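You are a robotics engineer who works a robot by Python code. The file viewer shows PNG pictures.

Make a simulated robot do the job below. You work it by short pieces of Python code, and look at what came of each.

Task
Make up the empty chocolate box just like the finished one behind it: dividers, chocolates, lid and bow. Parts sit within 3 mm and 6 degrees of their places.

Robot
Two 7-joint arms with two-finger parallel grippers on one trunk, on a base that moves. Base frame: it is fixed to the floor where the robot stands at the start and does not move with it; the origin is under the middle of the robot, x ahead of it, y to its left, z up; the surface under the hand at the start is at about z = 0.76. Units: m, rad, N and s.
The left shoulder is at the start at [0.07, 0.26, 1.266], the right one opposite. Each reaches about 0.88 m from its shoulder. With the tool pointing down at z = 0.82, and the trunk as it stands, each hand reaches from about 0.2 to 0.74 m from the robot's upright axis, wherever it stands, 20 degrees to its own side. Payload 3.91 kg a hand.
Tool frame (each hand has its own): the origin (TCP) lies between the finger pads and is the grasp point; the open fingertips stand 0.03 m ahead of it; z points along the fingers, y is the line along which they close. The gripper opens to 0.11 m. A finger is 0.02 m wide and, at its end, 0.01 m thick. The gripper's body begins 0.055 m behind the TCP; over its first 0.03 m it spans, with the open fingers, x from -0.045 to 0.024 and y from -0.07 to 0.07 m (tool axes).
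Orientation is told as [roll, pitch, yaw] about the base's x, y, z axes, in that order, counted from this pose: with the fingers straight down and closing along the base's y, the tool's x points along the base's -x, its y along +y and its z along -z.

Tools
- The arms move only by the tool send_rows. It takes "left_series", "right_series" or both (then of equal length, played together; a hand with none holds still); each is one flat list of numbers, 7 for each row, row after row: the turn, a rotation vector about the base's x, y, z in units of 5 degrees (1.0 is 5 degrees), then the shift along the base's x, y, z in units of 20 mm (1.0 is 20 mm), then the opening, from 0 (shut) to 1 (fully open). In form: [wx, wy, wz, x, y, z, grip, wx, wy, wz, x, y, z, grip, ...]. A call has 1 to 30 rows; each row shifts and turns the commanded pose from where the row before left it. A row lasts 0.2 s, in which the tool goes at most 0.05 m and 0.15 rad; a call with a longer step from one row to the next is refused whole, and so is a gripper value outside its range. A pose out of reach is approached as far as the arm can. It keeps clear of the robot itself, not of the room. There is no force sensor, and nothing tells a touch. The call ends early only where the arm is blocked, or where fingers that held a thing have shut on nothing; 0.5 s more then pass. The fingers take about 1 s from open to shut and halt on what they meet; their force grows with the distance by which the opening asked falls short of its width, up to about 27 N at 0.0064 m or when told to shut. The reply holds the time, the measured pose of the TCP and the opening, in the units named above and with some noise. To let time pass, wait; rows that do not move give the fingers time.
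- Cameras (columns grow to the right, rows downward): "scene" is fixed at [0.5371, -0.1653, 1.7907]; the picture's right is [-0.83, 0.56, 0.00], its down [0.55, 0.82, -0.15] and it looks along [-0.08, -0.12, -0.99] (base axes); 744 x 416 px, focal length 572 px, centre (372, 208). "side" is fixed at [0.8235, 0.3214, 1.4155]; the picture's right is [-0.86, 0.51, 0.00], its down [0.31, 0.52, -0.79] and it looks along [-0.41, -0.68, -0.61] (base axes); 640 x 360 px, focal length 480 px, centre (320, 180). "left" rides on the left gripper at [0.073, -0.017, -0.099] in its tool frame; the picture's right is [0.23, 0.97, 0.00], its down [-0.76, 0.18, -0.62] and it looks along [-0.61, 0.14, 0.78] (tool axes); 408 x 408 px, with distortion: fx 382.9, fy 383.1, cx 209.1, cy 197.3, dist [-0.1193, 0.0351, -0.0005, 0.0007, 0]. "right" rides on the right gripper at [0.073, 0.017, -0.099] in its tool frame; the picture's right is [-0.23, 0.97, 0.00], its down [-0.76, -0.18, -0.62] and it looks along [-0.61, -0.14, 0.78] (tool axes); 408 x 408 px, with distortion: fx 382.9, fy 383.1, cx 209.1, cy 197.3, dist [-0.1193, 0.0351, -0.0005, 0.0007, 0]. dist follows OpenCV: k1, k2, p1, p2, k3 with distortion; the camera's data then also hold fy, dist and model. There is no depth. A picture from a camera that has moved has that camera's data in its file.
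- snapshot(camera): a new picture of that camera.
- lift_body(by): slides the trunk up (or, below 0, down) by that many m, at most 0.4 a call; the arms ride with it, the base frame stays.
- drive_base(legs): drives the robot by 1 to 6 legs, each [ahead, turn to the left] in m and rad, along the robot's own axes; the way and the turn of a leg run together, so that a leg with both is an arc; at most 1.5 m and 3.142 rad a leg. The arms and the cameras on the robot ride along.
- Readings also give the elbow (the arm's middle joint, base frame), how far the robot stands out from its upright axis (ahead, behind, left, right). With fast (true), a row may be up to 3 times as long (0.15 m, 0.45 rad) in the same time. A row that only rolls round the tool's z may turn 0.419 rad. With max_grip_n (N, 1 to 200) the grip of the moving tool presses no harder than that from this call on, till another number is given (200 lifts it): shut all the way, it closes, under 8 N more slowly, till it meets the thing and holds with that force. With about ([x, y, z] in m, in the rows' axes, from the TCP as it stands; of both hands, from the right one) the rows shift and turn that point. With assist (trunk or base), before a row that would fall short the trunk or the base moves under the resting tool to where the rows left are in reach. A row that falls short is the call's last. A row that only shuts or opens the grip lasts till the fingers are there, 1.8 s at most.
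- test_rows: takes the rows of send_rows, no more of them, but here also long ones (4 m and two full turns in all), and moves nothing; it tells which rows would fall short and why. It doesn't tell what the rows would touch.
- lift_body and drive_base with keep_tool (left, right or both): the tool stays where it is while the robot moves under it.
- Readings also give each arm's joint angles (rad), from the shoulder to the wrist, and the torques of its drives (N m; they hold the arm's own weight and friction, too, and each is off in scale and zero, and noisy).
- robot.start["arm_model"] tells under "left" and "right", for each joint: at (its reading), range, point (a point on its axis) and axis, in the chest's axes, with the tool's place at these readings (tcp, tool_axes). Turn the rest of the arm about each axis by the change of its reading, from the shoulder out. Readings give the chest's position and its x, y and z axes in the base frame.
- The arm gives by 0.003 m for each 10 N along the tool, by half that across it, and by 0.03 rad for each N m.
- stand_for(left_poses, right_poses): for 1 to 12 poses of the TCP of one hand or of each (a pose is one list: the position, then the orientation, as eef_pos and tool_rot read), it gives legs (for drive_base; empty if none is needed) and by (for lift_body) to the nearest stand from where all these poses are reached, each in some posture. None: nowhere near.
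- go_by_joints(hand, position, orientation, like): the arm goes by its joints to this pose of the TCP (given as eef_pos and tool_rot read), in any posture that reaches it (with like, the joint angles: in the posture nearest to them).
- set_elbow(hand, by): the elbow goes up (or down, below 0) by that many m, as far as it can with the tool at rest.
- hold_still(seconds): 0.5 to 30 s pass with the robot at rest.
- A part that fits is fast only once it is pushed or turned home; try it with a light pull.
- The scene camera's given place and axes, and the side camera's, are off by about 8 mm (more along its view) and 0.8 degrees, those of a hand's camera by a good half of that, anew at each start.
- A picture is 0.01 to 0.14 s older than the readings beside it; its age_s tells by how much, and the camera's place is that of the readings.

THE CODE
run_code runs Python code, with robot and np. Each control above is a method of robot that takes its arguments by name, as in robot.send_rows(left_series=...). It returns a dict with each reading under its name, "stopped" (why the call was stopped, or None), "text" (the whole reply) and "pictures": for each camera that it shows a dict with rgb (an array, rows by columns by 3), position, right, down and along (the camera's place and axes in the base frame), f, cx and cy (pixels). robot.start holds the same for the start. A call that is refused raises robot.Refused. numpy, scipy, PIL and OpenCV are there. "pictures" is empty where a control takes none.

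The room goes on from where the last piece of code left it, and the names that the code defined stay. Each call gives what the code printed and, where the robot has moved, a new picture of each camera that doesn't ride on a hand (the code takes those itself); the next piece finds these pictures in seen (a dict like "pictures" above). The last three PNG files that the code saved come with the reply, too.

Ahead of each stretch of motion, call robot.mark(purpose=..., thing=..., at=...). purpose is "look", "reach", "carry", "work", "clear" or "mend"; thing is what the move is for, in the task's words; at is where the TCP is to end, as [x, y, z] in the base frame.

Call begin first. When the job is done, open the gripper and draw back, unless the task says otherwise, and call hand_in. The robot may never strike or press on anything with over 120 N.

Request:
begin()

```text
The code runs in /workdir/runs/start0.
time: 0.0
left_eef_pos: [0.4555, -0.0318, 1.0916]
left_tool_rot: [0.0, 0.0, -0.001]
left_opening: 0.1102
left_joint angles: [2.089, -0.106, -1.967, 1.71, -1.051, 0.45, -2.88]
left_joint torques: [28.1, 5.08, 2.05, -3.06, -0.22, 0.05, -0.01]
left_elbow: [0.4006, 0.1922, 1.4451]
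right_eef_pos: [0.4134, -0.4801, 1.0785]
right_tool_rot: [-0.001, 0.0, 0.0]
right_opening: 0.11
right_joint angles: [-0.504, 2.267, 0.162, 2.054, -0.901, 0.333, 2.41]
right_joint torques: [19.74, 13.26, 3.92, -3.62, -0.02, 0.17, 0.04]
right_elbow: [0.2186, -0.5491, 1.4698]
trunk travel left (down, up): [-0.776, 0.164]
robot x, y, heading: [-0.0011, -0.0026, 0.0]
stands out: [0.504, 0.284, 0.323, 0.631]
chest position: [-0.0001, -0.0001, 1.2666]
chest axes: [[1.0, 0.0, -0.0002], [0.0, 1.0, 0.0002], [0.0002, -0.0002, 1.0]]
at 0 s; pictures: scene, side
```

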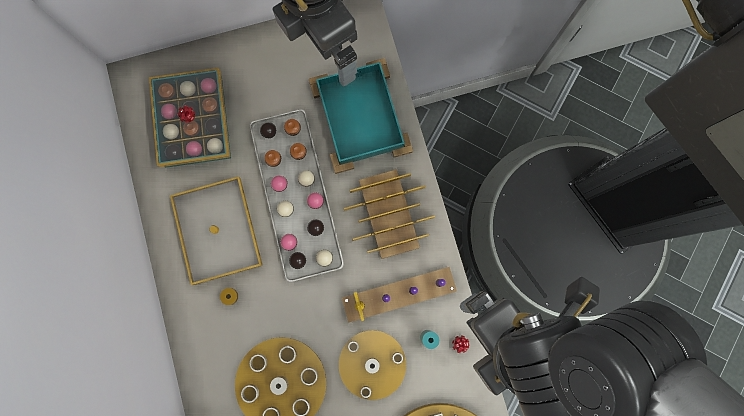

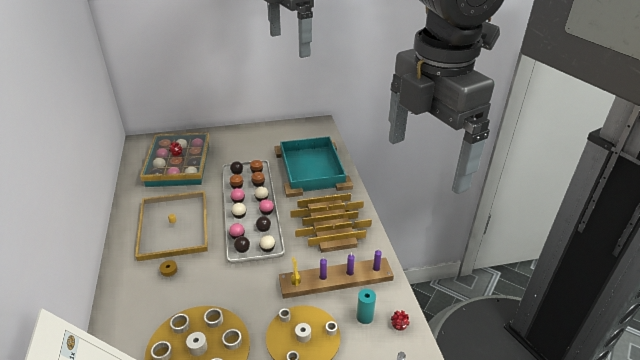

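```python
from PIL import Image
import cv2
print(robot.start.keys())
print(robot.start['arm_model'])
P=robot.start['pictures']
for k,v in P.items(): print(k,{a:b for a,b in v.items() if a!='rgb'})
def crop(p,box,s,name):
    im=Image.fromarray(p['rgb'] if isinstance(p,dict) else p).crop(box)
    im=im.resize((int(im.width*s),int(im.height*s)),Image.BICUBIC); im.save(name)
crop(P['scene'],(130,50,460,330),4,'a.png')
crop(P['side'],(120,110,430,340),4,'b.png')
```

```text
dict_keys(['stopped', 'text', 'time', 'left_eef_pos', 'left_tool_rot', 'left_opening', 'left_joint angles', 'left_joint torques', 'left_elbow', 'right_eef_pos', 'right_tool_rot', 'right_opening', 'right_joint angles', 'right_joint torques', 'right_elbow', 'trunk travel left (down, up)', 'robot x, y, heading', 'stands out', 'chest position', 'chest axes', 'pictures', 'arm_model'])
{'left': {'at': [2.09003, -0.10612, -1.96611, 1.71025, -1.05069, 0.45082, -2.88014], 'range': [[-1.15192, 2.96706], [-0.40143, 2.56563], [-2.56563, 2.56563], [0.03491, 2.51327], [-1.46608, 1.46608], [-2.00713, 2.00713], [-3.00197, 3.00197]], 'point': [[0.0698, 0.1881, 0.0], [0.0698, 0.2605, 0.0], [0.1678, 0.2484, 0.056], [0.3998, 0.192, 0.1749], [0.4233, -0.0228, 0.0846], [0.4559, -0.0315, 0.0148], [0.4559, -0.0314, -0.0402]], 'axis': [[0.0, -1.0, 0.0002], [-0.4963, 0.0002, 0.8682], [-0.8633, 0.1058, -0.4935], [0.4934, 0.3827, -0.781], [-0.8697, 0.2324, -0.4355], [0.2581, 0.9661, 0.0001], [0.0002, -0.0002, 1.0]], 'slides': [False, False, False, False, False, False, False], 'tcp': [0.4559, -0.0314, -0.1752], 'tool_axes': [[-1.0, -0.0004, 0.0002], [-0.0004, 1.0, 0.0002], [-0.0002, 0.0002, -1.0]]}, 'right': {'at': [-0.50353, 2.26718, 0.16284, 2.05443, -0.90146, 0.33266, 2.41117], 'range': [[-1.15192, 2.96706], [-0.40143, 2.56563],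 [-2.56563, 2.56563], [0.03491, 2.51327], [-1.46608, 1.46608], [-2.00713, 2.00713], [-3.00197, 3.00197]], 'point': [[0.0698, -0.1875, 0.0001], [0.0698, -0.2598, 0.0001], [0.1049, -0.3469, 0.064], [0.2155, -0.5469, 0.2014], [0.3939, -0.4623, 0.0755], [0.4128, -0.4792, 0.0022], [0.4128, -0.4792, -0.0528]], 'axis': [[0.0, -1.0, 0.0002], [-0.876, 0.0001, 0.4824], [0.3094, -0.767, 0.562], [0.2232, 0.6331, 0.7412], [0.7038, -0.6307, 0.3268], [0.6674, 0.7447, 0.0], [0.0002, -0.0002, -1.0]], 'slides': [False, False, False, False, False, False, False], 'tcp': [0.4128, -0.4792, -0.1878], 'tool_axes': [[-1.0, 0.0002, -0.0002], [0.0002, 1.0, -0.0002], [0.0002, -0.0002, -1.0]]}}
scene {'position': array([ 0.5371, -0.1653,  1.7907]), 'right': array([-0.8301,  0.5576,  0.    ]), 'down': array([ 0.5516,  0.8212, -0.1461]), 'along': array([-0.0815, -0.1213, -0.9893]), 'f': 571.5, 'cx': 372.0, 'cy': 208.0, 'age_s': 0.038}
right {'position': array([ 0.3403, -0.4631,  1.1779]), 'right': array([2.276e-01, 9.737e-01, 9.000e-04]), 'down': array([ 0.7609, -0.1784,  0.6238]), 'along': array([ 0.6076, -0.1413, -0.7816]), 'f': 382.9, 'cx': 209.1, 'cy': 197.3, 'fy': 383.1, 'dist': array([-0.1193,  0.0351, -0.0005,  0.0007,  0.    ]), 'model': 'radial', 'age_s': 0.044}
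left {'position': array([ 0.3838, -0.0495,  1.1913]), 'right': array([-0.228 ,  0.9737, -0.0018]), 'down': array([0.7613, 0.1794, 0.623 ]), 'along': array([ 0.607 ,  0.1407, -0.7822]), 'f': 382.9, 'cx': 209.1, 'cy': 197.3, 'fy': 383.1, 'dist': array([-0.1193,  0.0351, -0.0005,  0.0007,  0.    ]), 'model': 'radial', 'age_s': 0.028}
side {'position': array([0.8235, 0.3214, 1.4155]), 'right': array([-0.8579,  0.5138,  0.    ]), 'down': array([ 0.3127,  0.5221, -0.7935]), 'along': array([-0.4077, -0.6807, -0.6086]), 'f': 479.5, 'cx': 320.0, 'cy': 180.0, 'age_s': 0.024}
at 0 s; pictures: a.png, b.png
```

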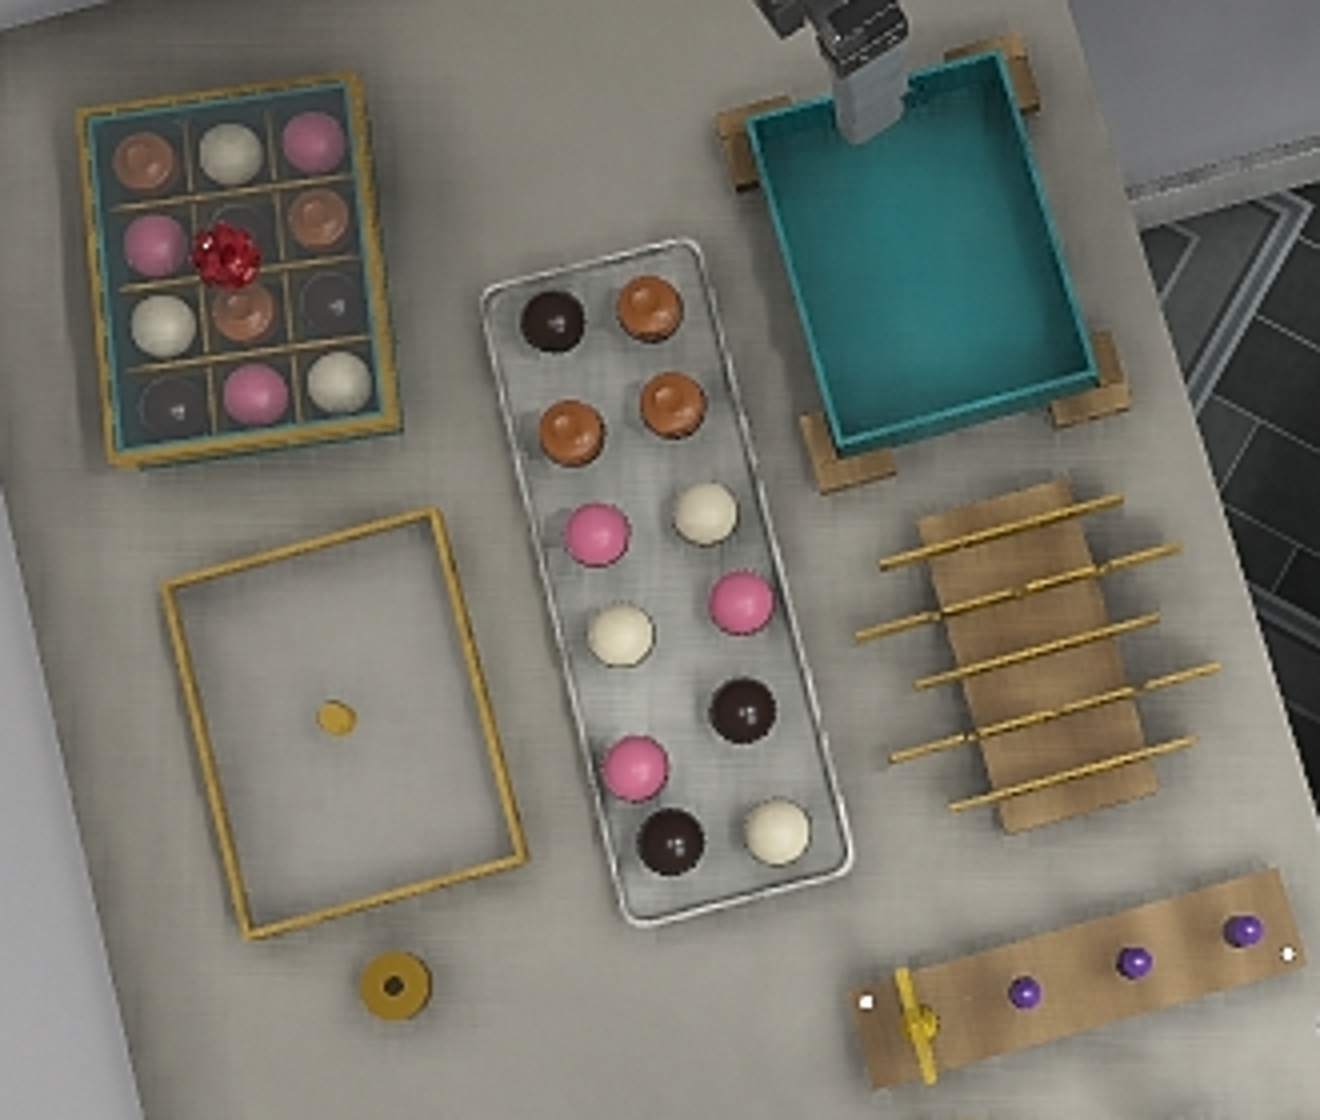

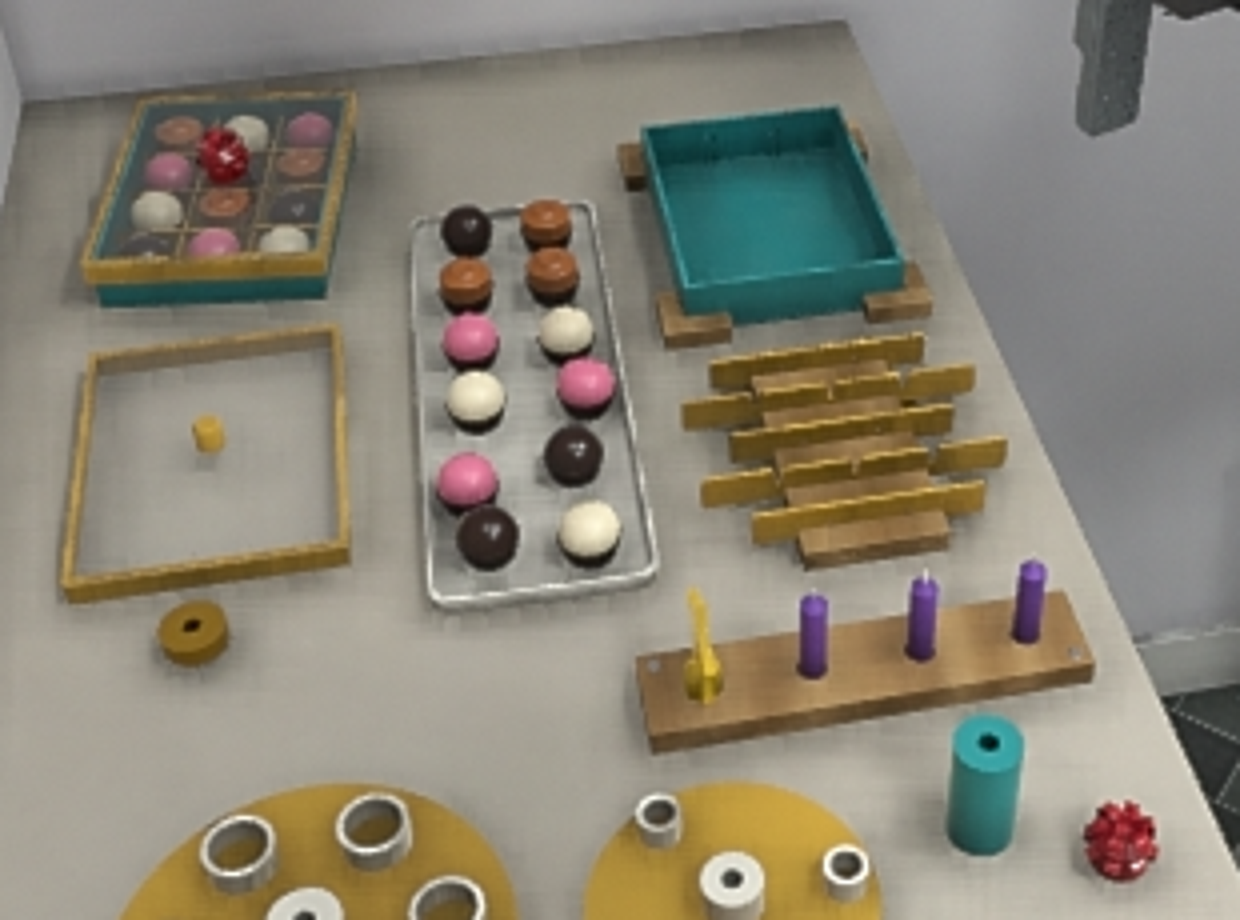

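```python
def snap(c):
    r=robot.snapshot(camera=c); return r['pictures'][c]
def ray(p,u,v):
    if 'dist' in p:
        K=np.array([[p['f'],0,p['cx']],[0,p['fy'],p['cy']],[0,0,1.]])
        x,y=cv2.undistortPointsIter(np.array([[[u,v]]],float),K,np.array(p['dist'],float),None,None,(3,50,1e-9))[0,0]
    else: x=(u-p['cx'])/p['f']; y=(v-p['cy'])/p['f']
    d=x*np.array(p['right'])+y*np.array(p['down'])+np.array(p['along'])
    return np.array(p['position']),d/np.linalg.norm(d)
def onz(p,u,v,z):
    o,d=ray(p,u,v); return o+d*(z-o[2])/d[2]
def proj(p,X):
    X=np.atleast_2d(X)-np.array(p['position'])
    R=np.array([p['right'],p['down'],p['along']]); c=X@R.T
    x=c[:,0]/c[:,2]; y=c[:,1]/c[:,2]
    if 'dist' in p:
        k1,k2,p1,p2,k3=p['dist']; r2=x*x+y*y; s=1+k1*r2+k2*r2**2+k3*r2**3
        x,y=x*s+2*p1*x*y+p2*(r2+2*x*x), y*s+p1*(r2+2*y*y)+2*p2*x*y
    return np.stack([p['cx']+p['f']*x,p['cy']+p.get('fy',p['f'])*y],1)
def tri(obs):
    A=np.zeros((3,3));b=np.zeros(3);rs=[]
    for p,u,v in obs:
        o,d=ray(p,u,v);M=np.eye(3)-np.outer(d,d);A+=M;b+=M@o;rs.append((o,M))
    X=np.linalg.solve(A,b); return X,[float(np.linalg.norm(M@(X-o))) for o,M in rs]
def avg(c,n=8):
    ps=[snap(c) for i in range(n)]
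    p=dict(ps[-1]); p['rgb']=np.clip(np.mean([q['rgb'].astype(float) for q in ps],0)+.5,0,255).astype(np.uint8)
    for k in ['position','right','down','along']: p[k]=np.mean([q[k] for q in ps],0)
    return p
np.set_printoptions(precision=4,suppress=True,linewidth=150)
r=robot.snapshot(camera='left'); print(r['text'])
L0=avg('left');R0=avg('right');S0=avg('scene');D0=avg('side')
print(robot.snapshot(camera='left')['time'])
crop(L0,(0,0,408,408),2.5,'a.png');crop(R0,(0,0,408,408),2.5,'b.png')
```

```text
taken
Traceback (most recent call last):
  File "code2", line 34, in <module>
    print(robot.snapshot(camera='left')['time'])
          ~~~~~~~~~~~~~~~~~~~~~~~~~~~~~^^^^^^^^
KeyError: 'time'
at 0 s; pictures: none, as the robot has not moved
```

```python
crop(L0,(0,0,408,408),2.5,'a.png');crop(R0,(0,0,408,408),2.5,'b.png')
crop(D0,(260,120,400,270),9,'c.png')
```

```text
at 0 s; pictures: a.png, b.png, c.png
```

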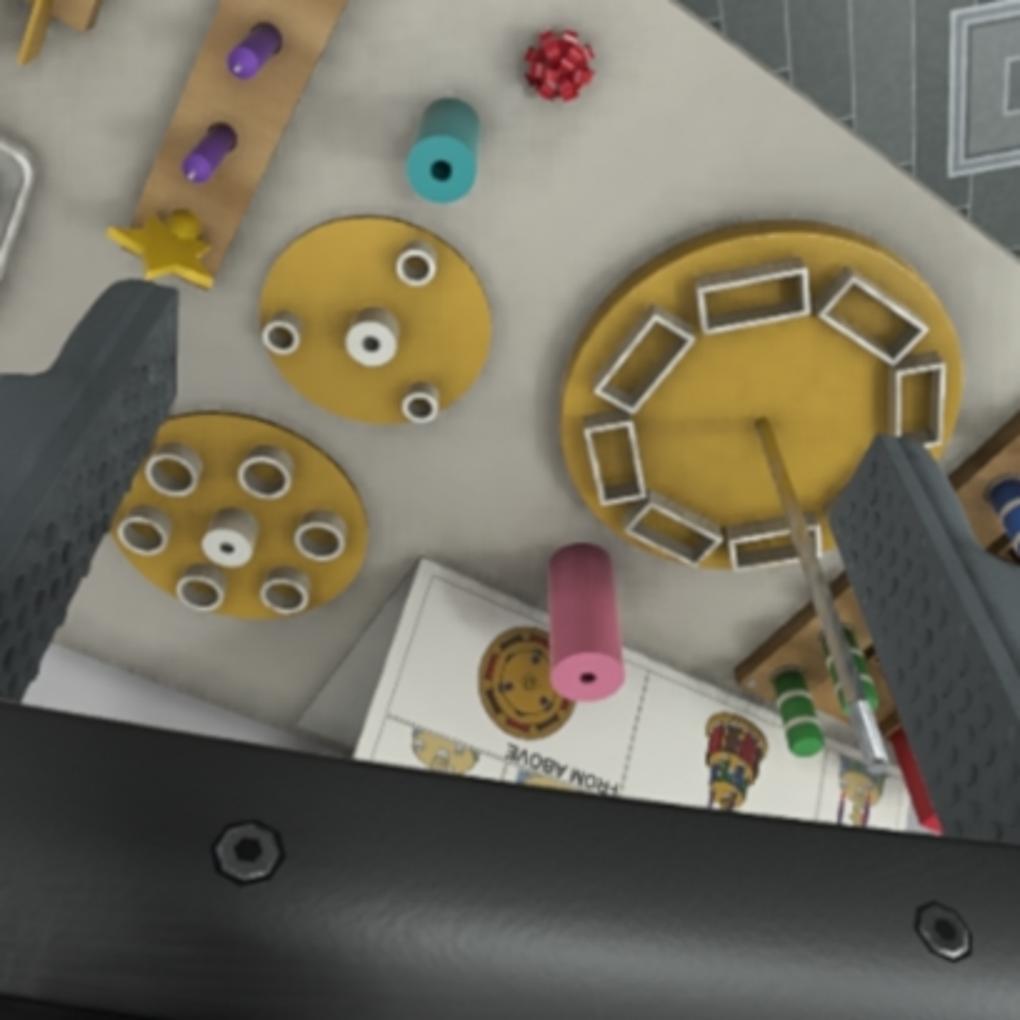

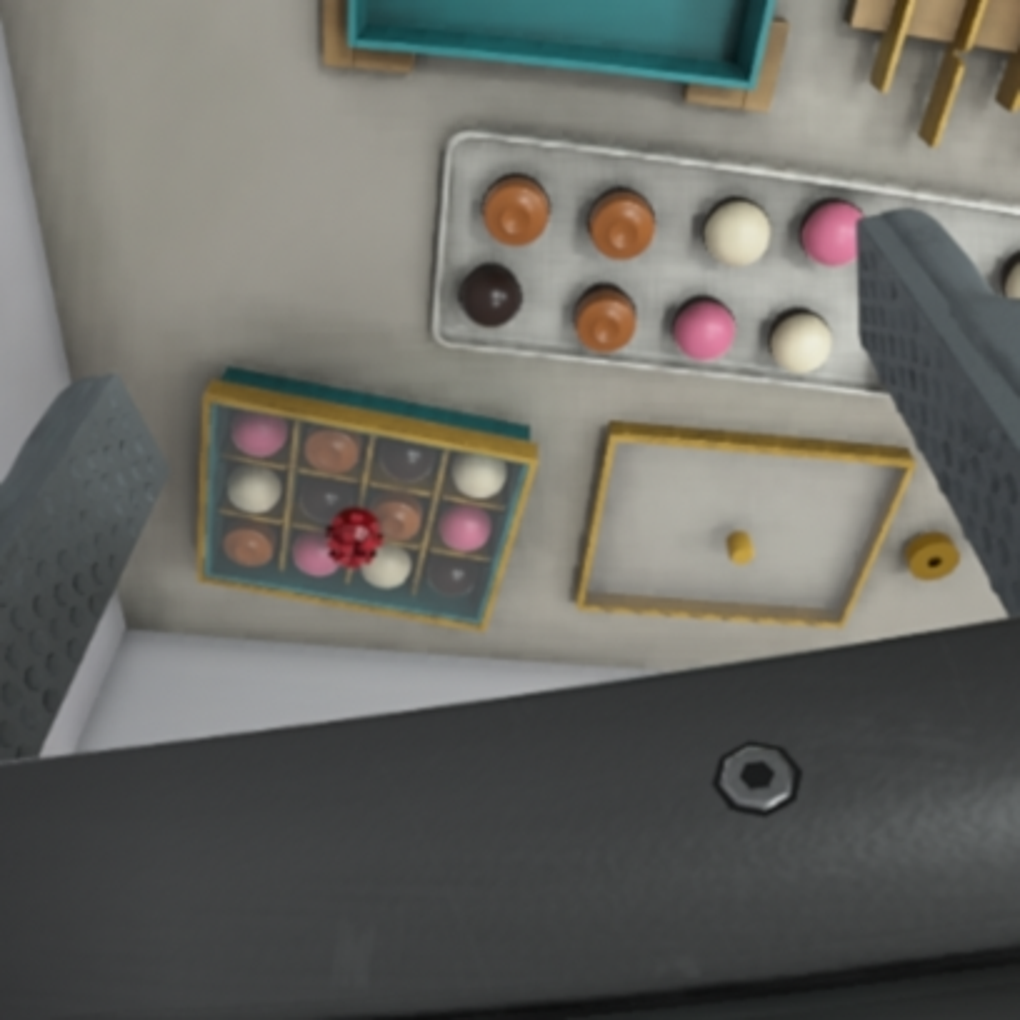

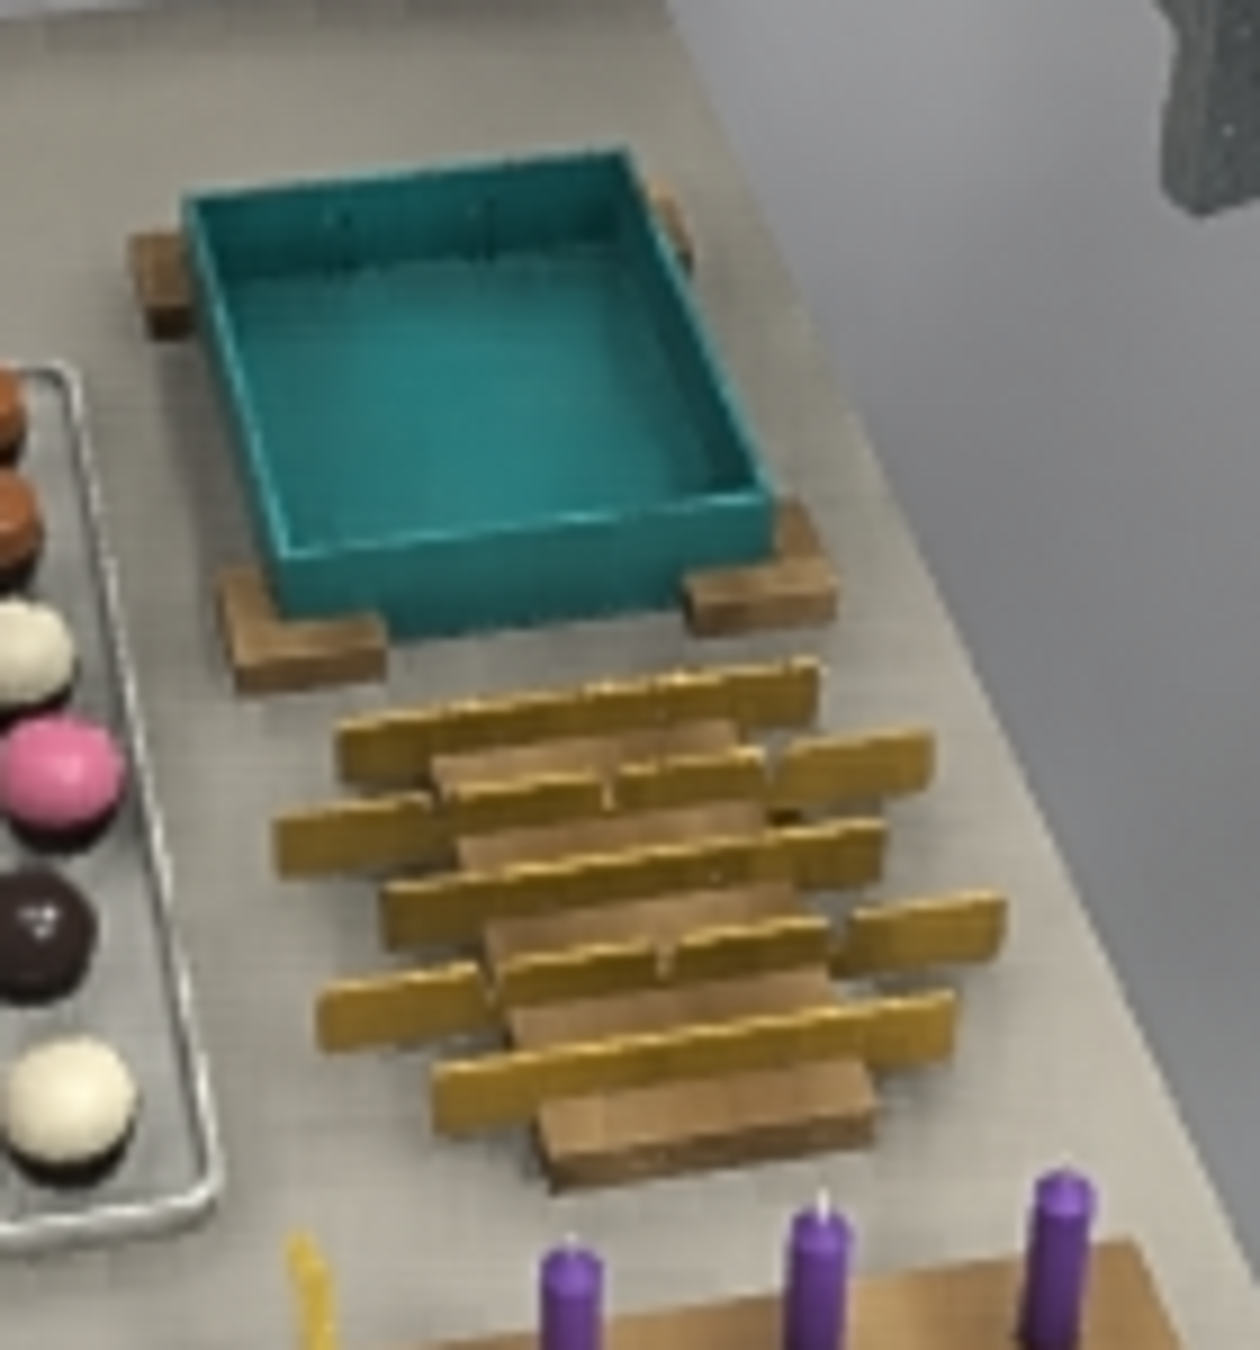

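```python
S0=avg('scene',24);D0=avg('side',24);R0=avg('right',24);L0=avg('left',24)
def mont(items,name):
    ims=[]
    for p,box,s in items:
        im=Image.fromarray(p['rgb'] if isinstance(p,dict) else p).crop(box); ims.append(im.resize((int(im.width*s),int(im.height*s)),Image.BICUBIC))
    W=sum(i.width for i in ims);H=max(i.height for i in ims);o=Image.new('RGB',(W,H));x=0
    for i in ims:o.paste(i,(x,0));x+=i.width
    o.save(name)
crop(D0,(125,120,225,280),8,'a.png')
crop(R0,(70,135,230,265),8,'b.png')
mont([(D0,(380,300,420,340),12),(L0,(204,6,244,46),12),(S0,(441,324,481,364),12)],'c.png')
```

```text
at 0 s; pictures: a.png, b.png, c.png
```

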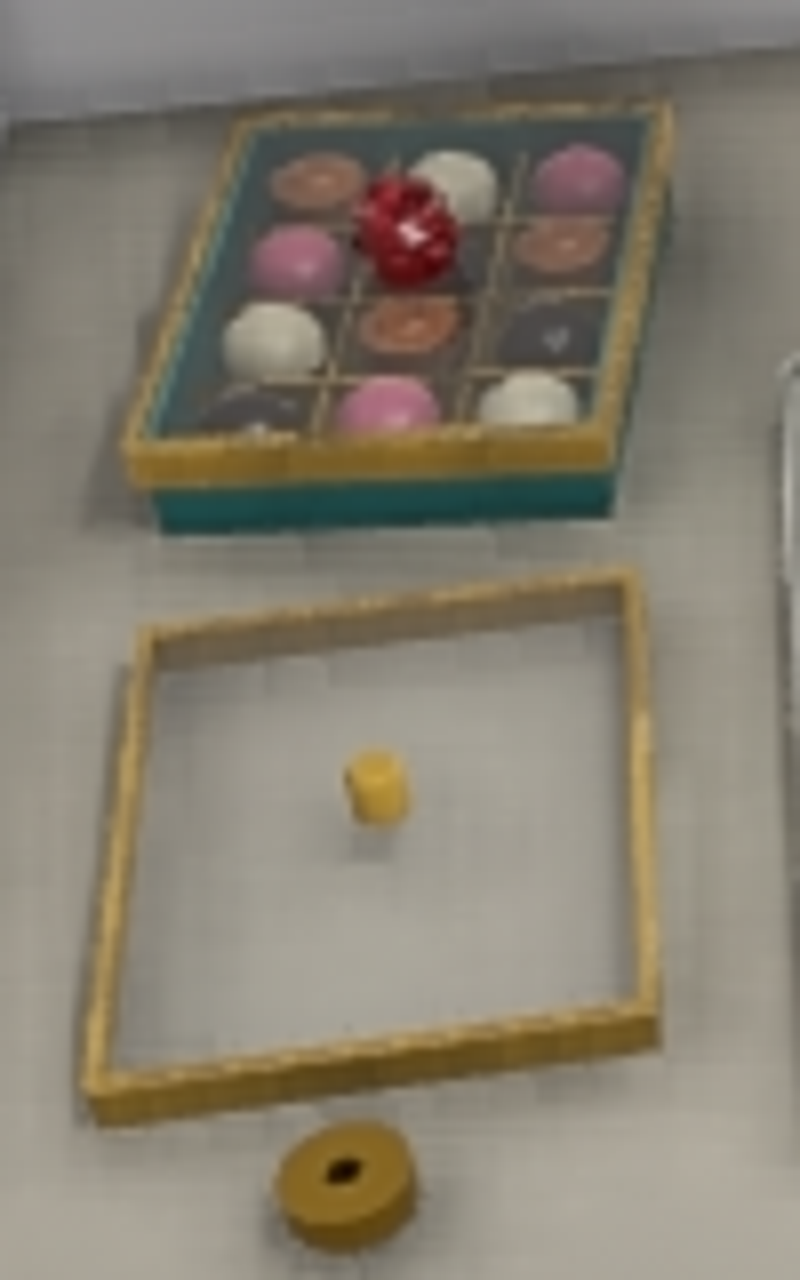

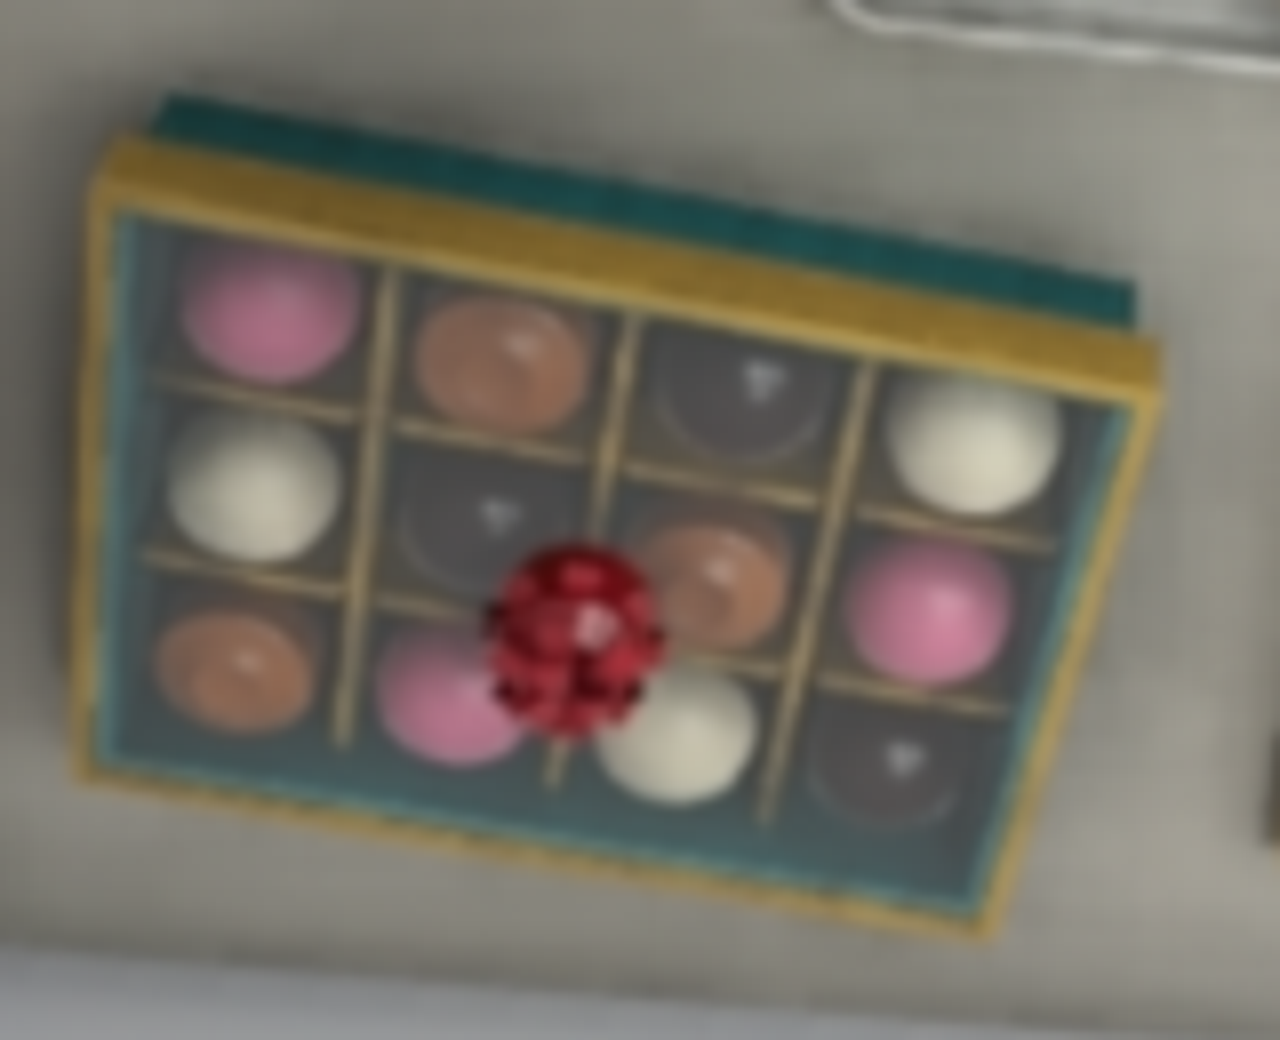

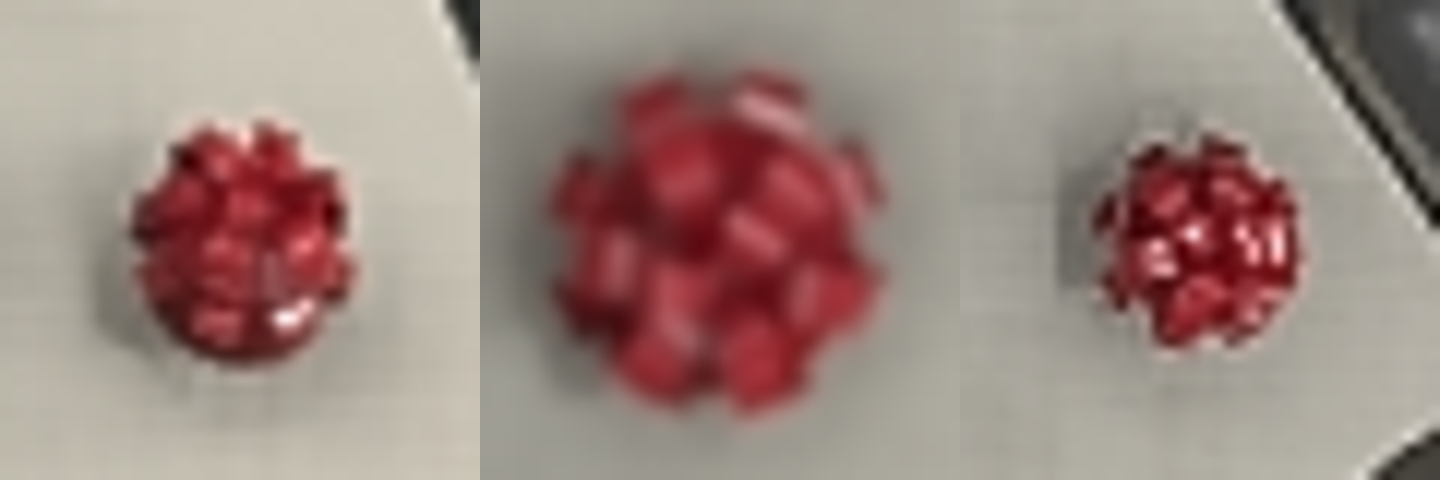

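```python
s=lambda X,Y:(S0,130+X/4,50+Y/4)
d=lambda X,Y:(D0,120+X/4,110+Y/4)
d9=lambda X,Y:(D0,260+X/9,120+Y/9)
rr=lambda X,Y:(R0,X/2.5,Y/2.5)
ll=lambda X,Y:(L0,X/2.5,Y/2.5)
pts={'box far-right':[s(749,121),d9(187,197),rr(352,44)],
'box near-right':[s(1000,55),d9(627,150)],
'box near-left':[s(1095,376),d9(770,495)],
'box far-left':[s(840,446),d9(286,556),rr(752,84)],
'lid nr':[s(437,511),d(336,328),rr(611,436)],
'lid fr':[s(163,585),d(92,354),rr(578,606)],
'lid fl':[s(248,937),d(64,585),rr(845,626)],
'lid nl':[s(526,858),d(349,546),rr(913,463)],
'stud':[s(333,717),d(208,424),rr(741,552)],
'fin nr':[s(355,72),d(355,94),rr(206,394)],
'fin fr':[s(77,111),d(140,98),rr(199,580)],
'fin fl':[s(109,461),d(84,265),rr(485,629)],
'fin nl':[s(394,426),d(328,257),rr(538,458)],
'finbow':[s(226,255),d(223,155),rr(355,538)],
'bow':[(S0,461,344),(D0,400.3,320),(L0,224,26)],
'd1 far':[s(881,564),d9(335,724),rr(880,90)],
'd1 near':[s(1123,497),d9(822,660)],
'd2 far':[s(856,636),d9(273,822),rr(931,144)],
'd2 near':[s(1181,547),d9(934,734)],
'd3 far':[s(915,686),d9(381,888)],
'd3 near':[s(1159,618),d9(885,820)],
'd4 far':[s(890,759),d9(317,992)],
'd4 near':[s(1220,666),d9(1006,894)],
'd5 far':[s(949,807),d9(432,1068)],
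'd5 near':[s(1196,740),d9(956,992)],
'pink1':[s(597,534),d(471,338),rr(704,329)],
'white1':[s(705,512),d(566,331),rr(737,232)],
'white2':[s(620,634),d(475,397),rr(801,342)],
'dark1':[s(553,321),d(466,229),rr(491,296)],
'washer':[s(394,986),d(192,625),rr(934,562)],
'teal':[(S0,431,340),d(989,742),ll(441,170)],
'hub':[(S0,372,366),d(732,878),ll(371,344)],
}
for k,o in pts.items():
    X,e=tri(o); X2,_=tri(o[:2]); print(k,X,X2,np.round(np.array(e)*1000,1))
```

```text
box far-right [ 0.4098 -0.5427  0.7966] [ 0.4111 -0.5383  0.8001] [5.7 3.6 2.8]
box near-right [ 0.2986 -0.5017  0.7982] [ 0.2986 -0.5017  0.7982] [4.2 4.2]
box near-left [ 0.3485 -0.3542  0.7976] [ 0.3485 -0.3542  0.7976] [5.5 5.5]
box far-left [ 0.4594 -0.3953  0.7937] [ 0.4605 -0.3901  0.7995] [7.3 4.1 3.6]
lid nr [ 0.6255 -0.4778  0.7769] [ 0.6262 -0.4689  0.7858] [8.9 4.8 5.2]
lid fr [ 0.7431 -0.5177  0.7788] [ 0.743  -0.5057  0.7916] [8.7 5.2 5.5]
lid fl [ 0.7958 -0.3618  0.7788] [ 0.7942 -0.3532  0.7889] [9.3 4.7 5.6]
lid nl [ 0.677  -0.3228  0.7768] [ 0.676  -0.3158  0.7845] [9.3 3.6 6.2]
stud [ 0.7101 -0.4209  0.7902] [ 0.7099 -0.4114  0.8013] [8.5 4.7 5.1]
fin nr [ 0.5441 -0.662   0.7979] [ 0.546  -0.6553  0.8037] [4.8 3.6 3. ]
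fin fr [ 0.6575 -0.7178  0.7992] [ 0.6594 -0.7062  0.8099] [6.4 5.3 4.5]
fin fl [ 0.7299 -0.5713  0.7976] [ 0.7301 -0.5607  0.8078] [7.3 4.1 4.7]
fin nl [ 0.6164 -0.5143  0.797 ] [ 0.6174 -0.5048  0.8058] [7.2 2.6 5.2]
finbow [ 0.6368 -0.6166  0.8104] [ 0.6382 -0.6078  0.8186] [6.2 4.5 3.8]
bow [ 0.4716 -0.0105  0.7861] [ 0.4655 -0.0109  0.7761] [12.8  6.4  7.1]
d1 far [ 0.4743 -0.3427  0.7861] [ 0.4754 -0.3374  0.7928] [8.6 5.  4.1]
d1 near [ 0.368  -0.3027  0.7909] [ 0.368  -0.3027  0.7909] [5.4 5.4]
d2 far [ 0.5016 -0.3217  0.785 ] [ 0.5022 -0.3169  0.7911] [8.4 4.9 3.9]
d2 near [ 0.3592 -0.27    0.7885] [ 0.3592 -0.27    0.7885] [5.6 5.6]
d3 far [ 0.4933 -0.2838  0.7932] [ 0.4933 -0.2838  0.7932] [6.4 6.4]
d3 near [ 0.3863 -0.2492  0.7906] [ 0.3863 -0.2492  0.7906] [6.2 6.2]
d4 far [ 0.5202 -0.2631  0.7926] [ 0.5202 -0.2631  0.7926] [6.4 6.4]
d4 near [ 0.3763 -0.217   0.7893] [ 0.3763 -0.217   0.7893] [6.6 6.6]
d5 far [ 0.5105 -0.2314  0.7924] [ 0.5105 -0.2314  0.7924] [6.6 6.6]
d5 near [ 0.4042 -0.196   0.791 ] [ 0.4042 -0.196   0.791 ] [6.8 6.8]
pink1 [ 0.5706 -0.4256  0.7837] [ 0.5716 -0.4185  0.7916] [7.7 4.5 4.1]
white1 [ 0.5254 -0.4062  0.7836] [ 0.5264 -0.4006  0.7899] [7.3 4.4 3.5]
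white2 [ 0.5872 -0.3814  0.7838] [ 0.5877 -0.3752  0.791 ] [7.8 4.6 4. ]
dark1 [ 0.5335 -0.5195  0.7818] [ 0.5351 -0.5129  0.7883] [6.4 4.5 3.3]
washer [ 0.7539 -0.3086  0.7786] [ 0.7524 -0.3     0.7896] [9.9 4.6 6.2]
teal [ 0.5108 -0.0494  0.8294] [ 0.5061 -0.0502  0.8202] [11.4  6.4  6. ]
hub [ 0.6147 -0.0663  0.797 ] [ 0.6127 -0.0662  0.7908] [9.6 6.4 4.2]
at 0 s; pictures: none, as the robot has not moved
```

```python
mont([(D0,(375,20,510,200),6),(D0,(255,0,325,70),8)],'a.png')
from scipy.spatial.transform import Rotation as Rot
from scipy.optimize import least_squares
def yawR(y): return Rot.from_euler('z',y,degrees=True)
p0=np.array(robot.start['right_eef_pos'])
def test(seq,p=p0,y=0,hand='right'):
    rows=[]
    for q,yy in seq:
        q=np.array(q); rows+=[0,0,(yy-y)/5,*((q-p)/0.02),0.3]; p=q;y=yy
    return robot.test_rows(**{hand+'_series':[float(x) for x in rows]})['text']
print(test([([0.43,-0.30,0.9],-19),([0.43,-0.30,0.805],-19),([0.43,-0.30,0.88],-19),([0.397,-0.455,0.88],71),([0.397,-0.455,0.80],71)]))
print(test([([0.457,-0.215,0.9],-19),([0.457,-0.215,0.805],-19),([0.457,-0.215,0.88],-19),([0.397,-0.455,0.88],-19),([0.397,-0.455,0.80],-19)]))
print(test([([0.71,-0.42,0.9],-19),([0.71,-0.42,0.805],-19)]))
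print(test([([0.71,-0.42,0.9],71),([0.71,-0.42,0.805],71)]))
print(test([([0.40,-0.20,0.9],-19),([0.38,-0.45,0.84],-19)],p=np.array(robot.start['left_eef_pos']),hand='left'))
```

```text
right hand would fall short: row 1, 2, 3, 4, 5 (row 1: joint 1, 7 at its end (1 is at the shoulder); short by 0.068 m and 0.087 rad; another posture of the arm reaches the last pose; with assist the robot looks for a place from which the rows are in reach)
right hand would fall short: row 1, 2, 3, 4, 5 (row 1: joint 1, 7 at its end (1 is at the shoulder); short by 0.138 m and 0.14 rad; another posture of the arm reaches the last pose; with assist the robot looks for a place from which the rows are in reach)
right hand would fall short: row 1, 2 (row 1: joint 1, 2 at its end (1 is at the shoulder); short by 0.142 m and 0.14 rad; the last pose is in reach with the trunk moved by -0.1 m; with assist the robot looks for a place from which the rows are in reach)
right hand would fall short: row 1, 2 (row 1: joint 1, 2 at its end (1 is at the shoulder); short by 0.142 m and 0.506 rad; the last pose is in reach with the trunk moved by -0.1 m; with assist the robot looks for a place from which the rows are in reach)
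left hand would fall short: row 1, 2 (row 1: joint 2, 7 at its end (1 is at the shoulder); short by 0.104 m and 0.122 rad; no clear posture reaches the last pose from here; with assist the robot looks for a place from which the rows are in reach)
at 0 s; pictures: scene, side, a.png
```

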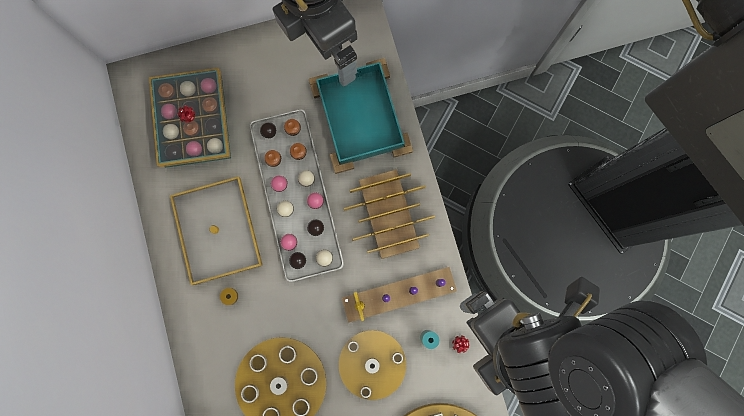

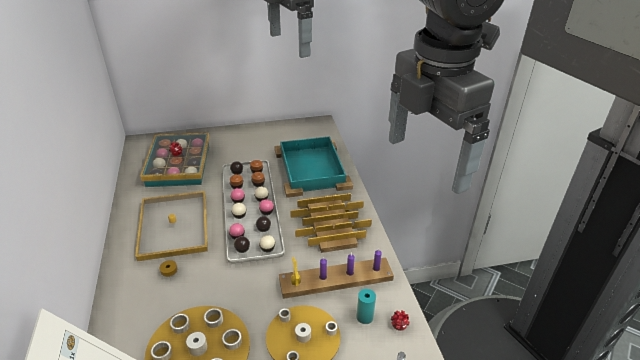

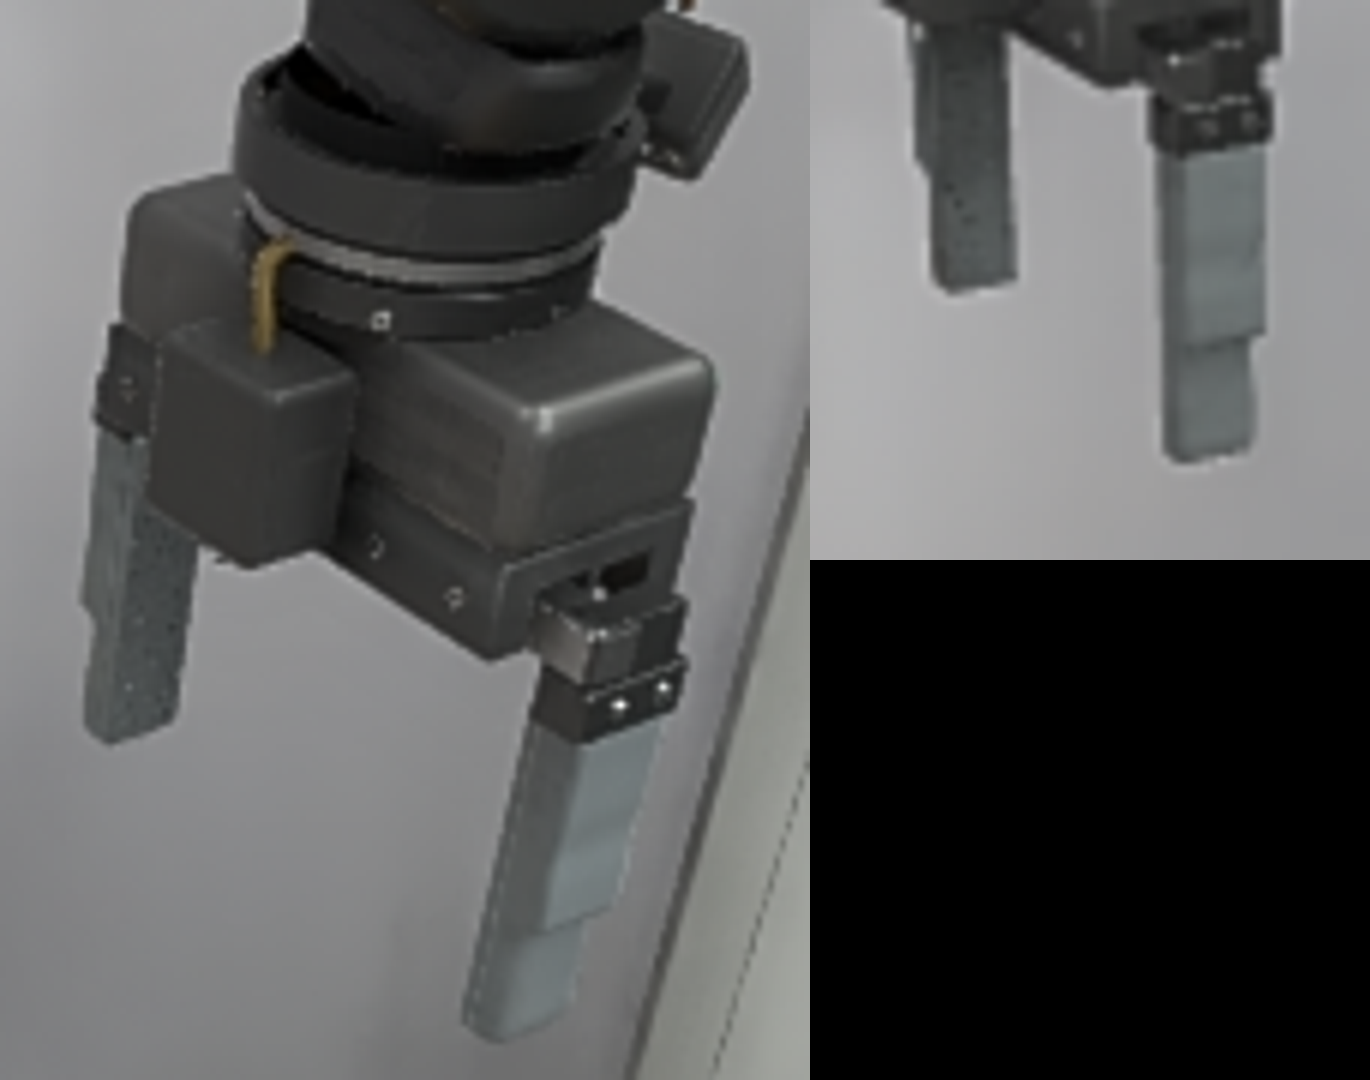

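```python
AM=robot.start['arm_model']
RD=np.diag([-1.,1,-1])
def rv2R(v): return cv2.Rodrigues(np.asarray(v,float))[0]
def R2rv(R): return Rot.from_matrix(R).as_rotvec()
def Rz(deg): return rv2R([0,0,np.radians(deg)])
def fk(q,hand='right',full=False):
    m=AM[hand];R=np.eye(3);t=np.zeros(3);ps=[]
    for i in range(7):
        a=np.array(m['axis'][i]);a=a/np.linalg.norm(a);p=np.array(m['point'][i])
        ps.append(R@p+t)
        Ri=rv2R(a*(q[i]-m['at'][i])); t=R@(p-Ri@p)+t; R=R@Ri
    P=R@np.array(m['tcp'])+t; RT=R@np.array(m['tool_axes']).T
    return (P,RT,ps) if full else (P,RT)
def ik(P,R,q0,hand='right',cz=1.2666,w=0.003):
    rg=np.array(AM[hand]['range']);mid=rg.mean(1);h=(rg[:,1]-rg[:,0])/2
    def f(q):
        p,r=fk(q,hand); return np.r_[p+[0,0,cz]-P,0.3*R2rv(r@R.T),w*((q-mid)/h)**3]
    s=least_squares(f,np.clip(q0,rg[:,0]+1e-3,rg[:,1]-1e-3),bounds=(rg[:,0],rg[:,1]),max_nfev=60)
    return s.x,np.linalg.norm(s.fun[:6]),np.min(np.minimum(s.x-rg[:,0],rg[:,1]-s.x))
qA=np.array(AM['right']['at']); qB=np.array([1.5,0.8,-1.5,1.6,-0.9,0.3,1.5])
key={'d2':[0.43,-0.30,0.805],'d5':[0.457,-0.215,0.805],'box':[0.38,-0.45,0.805],'tray0':[0.5,-0.52,0.805],'tray1':[0.63,-0.29,0.805],'lid':[0.71,-0.42,0.805],'bow':[0.47,-0.01,0.80]}
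for dz in [0,-0.1,-0.2]:
  print('dz',dz)
  for k,P_ in key.items():
    for nm,q0 in [('A',qA),('B',qB)]:
        q,e,m=ik(np.array(P_),Rz(71)@RD,q0,cz=1.2666+dz); print(k,nm,np.round(q,2),round(e,4),round(m,2),np.round(fk(q,full=True)[2][3]+[0,0,1.2666+dz],2))
```

```text
dz 0
d2 A [-1.15  2.57  0.24  2.1  -0.35 -0.13  1.51] 0.1017 0.0 [ 0.38 -0.46  1.37]
d2 B [ 1.31  0.74 -1.94  1.85 -1.09 -0.32  1.39] 0.0 0.38 [ 0.36 -0.49  1.18]
d5 A [-1.15  2.57  0.41  2.12 -0.44 -0.1   1.59] 0.1441 0.0 [ 0.38 -0.46  1.37]
d5 B [ 1.36  0.5  -1.99  1.75 -1.09 -0.27  1.56] 0.0 0.38 [ 0.41 -0.42  1.18]
box A [-1.15  2.35  0.    2.01 -0.26 -0.13  1.19] 0.055 0.0 [ 0.33 -0.53  1.35]
box B [ 1.13  1.15 -1.73  1.85 -1.07 -0.31  0.96] 0.0 0.4 [ 0.23 -0.59  1.18]
tray0 A [-1.15  2.43 -0.01  1.68 -0.22  0.17  1.18] 0.0809 0.0 [ 0.34 -0.51  1.35]
tray0 B [ 1.25  0.96 -1.78  1.24 -1.07 -0.02  0.62] 0.0 0.4 [ 0.3  -0.55  1.19]
tray1 A [-1.15  2.57  0.39  1.75 -0.41  0.13  1.42] 0.1692 0.0 [ 0.38 -0.46  1.37]
tray1 B [ 1.34  0.33 -1.92  0.8  -1.11  0.12  0.88] 0.0 0.36 [ 0.43 -0.35  1.17]
lid A [-1.15  2.57  0.24  1.5  -0.31  0.28  1.31] 0.1851 0.0 [ 0.38 -0.46  1.37]
lid B [ 1.3   0.24 -2.57  0.27 -0.7   0.8   0.94] 0.0349 0.0 [ 0.42 -0.33  1.14]
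bow A [-1.15  2.57  0.67  2.2  -0.49 -0.09  1.74] 0.2716 0.0 [ 0.38 -0.45  1.38]
bow B [ 1.34 -0.04 -1.98  1.37 -1.14 -0.15  1.75] 0.0 0.33 [ 0.43 -0.22  1.17]
dz -0.1
d2 A [-1.15  2.57  0.47  2.12 -0.62 -0.09  1.63] 0.0221 0.0 [ 0.38 -0.45  1.27]
d2 B [ 1.64  0.76 -2.08  2.07 -1.14 -0.17  1.59] 0.0 0.33 [ 0.36 -0.5   1.17]
d5 A [-1.15  2.57  0.64  2.13 -0.69 -0.04  1.7 ] 0.0744 0.0 [ 0.38 -0.45  1.28]
d5 B [ 1.65  0.5  -2.08  1.96 -1.11 -0.11  1.75] 0.0 0.36 [ 0.41 -0.42  1.18]
box A [-1.05  2.22  0.26  2.08 -0.66 -0.1   1.23] 0.0001 0.11 [ 0.29 -0.56  1.26]
box B [ 1.58  1.22 -1.97  2.06 -1.22 -0.18  1.14] 0.0 0.25 [ 0.23 -0.61  1.16]
tray0 A [-1.15  2.4   0.19  1.56 -0.49  0.32  1.1 ] 0.0001 0.0 [ 0.34 -0.51  1.25]
tray0 B [ 1.6   1.03 -1.99  1.45 -1.17  0.06  0.76] 0.0 0.29 [ 0.29 -0.57  1.16]
tray1 A [-1.15  2.57  0.57  1.68 -0.62  0.22  1.4 ] 0.1032 0.0 [ 0.38 -0.45  1.28]
tray1 B [ 1.59  0.4  -2.07  1.11 -1.13  0.23  1.08] 0.0 0.33 [ 0.43 -0.38  1.16]
lid A [-1.15  2.57  0.37  1.38 -0.48  0.4   1.24] 0.1208 0.0 [ 0.38 -0.46  1.27]
lid B [ 1.48  0.25 -2.57  0.35 -0.91  0.86  0.81] 0.0173 0.0 [ 0.44 -0.34  1.11]
bow A [-1.15  2.57  0.86  2.21 -0.66 -0.02  1.84] 0.2159 0.0 [ 0.38 -0.45  1.28]
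bow B [ 1.61 -0.03 -2.02  1.61 -1.11  0.03  1.97] 0.0 0.35 [ 0.45 -0.22  1.17]
dz -0.2
d2 A [-1.03  2.49  0.71  2.2  -0.93  0.07  1.72] 0.0001 0.08 [ 0.35 -0.47  1.21]
d2 B [ 1.96  0.76 -2.14  2.19 -1.17  0.06  1.7 ] 0.0 0.3 [ 0.35 -0.5   1.16]
d5 A [-1.15  2.57  0.97  2.14 -1.03  0.1   1.82] 0.0248 0.0 [ 0.38 -0.44  1.19]
d5 B [ 1.92  0.51 -2.1   2.09 -1.12  0.1   1.85] 0.0 0.35 [ 0.4  -0.42  1.17]
box A [-0.7   2.17  0.26  2.2  -0.89  0.08  1.28] 0.0 0.32 [ 0.24 -0.57  1.22]
box B [ 2.06  1.22 -2.19  2.18 -1.35  0.04  1.25] 0.0001 0.12 [ 0.21 -0.61  1.12]
tray0 A [-0.92  2.3   0.34  1.63 -0.83  0.38  1.  ] 0.0 0.23 [ 0.29 -0.54  1.2 ]
tray0 B [ 1.96  1.03 -2.21  1.55 -1.28  0.2   0.82] 0.0 0.19 [ 0.28 -0.57  1.13]
tray1 A [-1.15  2.57  0.82  1.58 -0.94  0.31  1.33] 0.0581 0.0 [ 0.38 -0.45  1.18]
tray1 B [ 1.83  0.41 -2.18  1.25 -1.16  0.38  1.17] 0.0 0.31 [ 0.42 -0.39  1.14]
lid A [-1.15  2.57  0.58  1.23 -0.78  0.51  1.07] 0.0783 0.0 [ 0.38 -0.45  1.18]
lid B [ 1.67  0.26 -2.57  0.43 -1.1   0.89  0.7 ] 0.0136 0.0 [ 0.44 -0.34  1.08]
bow A [-1.15  2.57  1.11  2.2  -0.86  0.1   1.94] 0.1759 0.0 [ 0.38 -0.44  1.19]
bow B [ 1.87 -0.02 -2.01  1.73 -1.09  0.22  2.07] 0.0 0.38 [ 0.44 -0.22  1.16]
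at 0 s; pictures: none, as the robot has not moved
```

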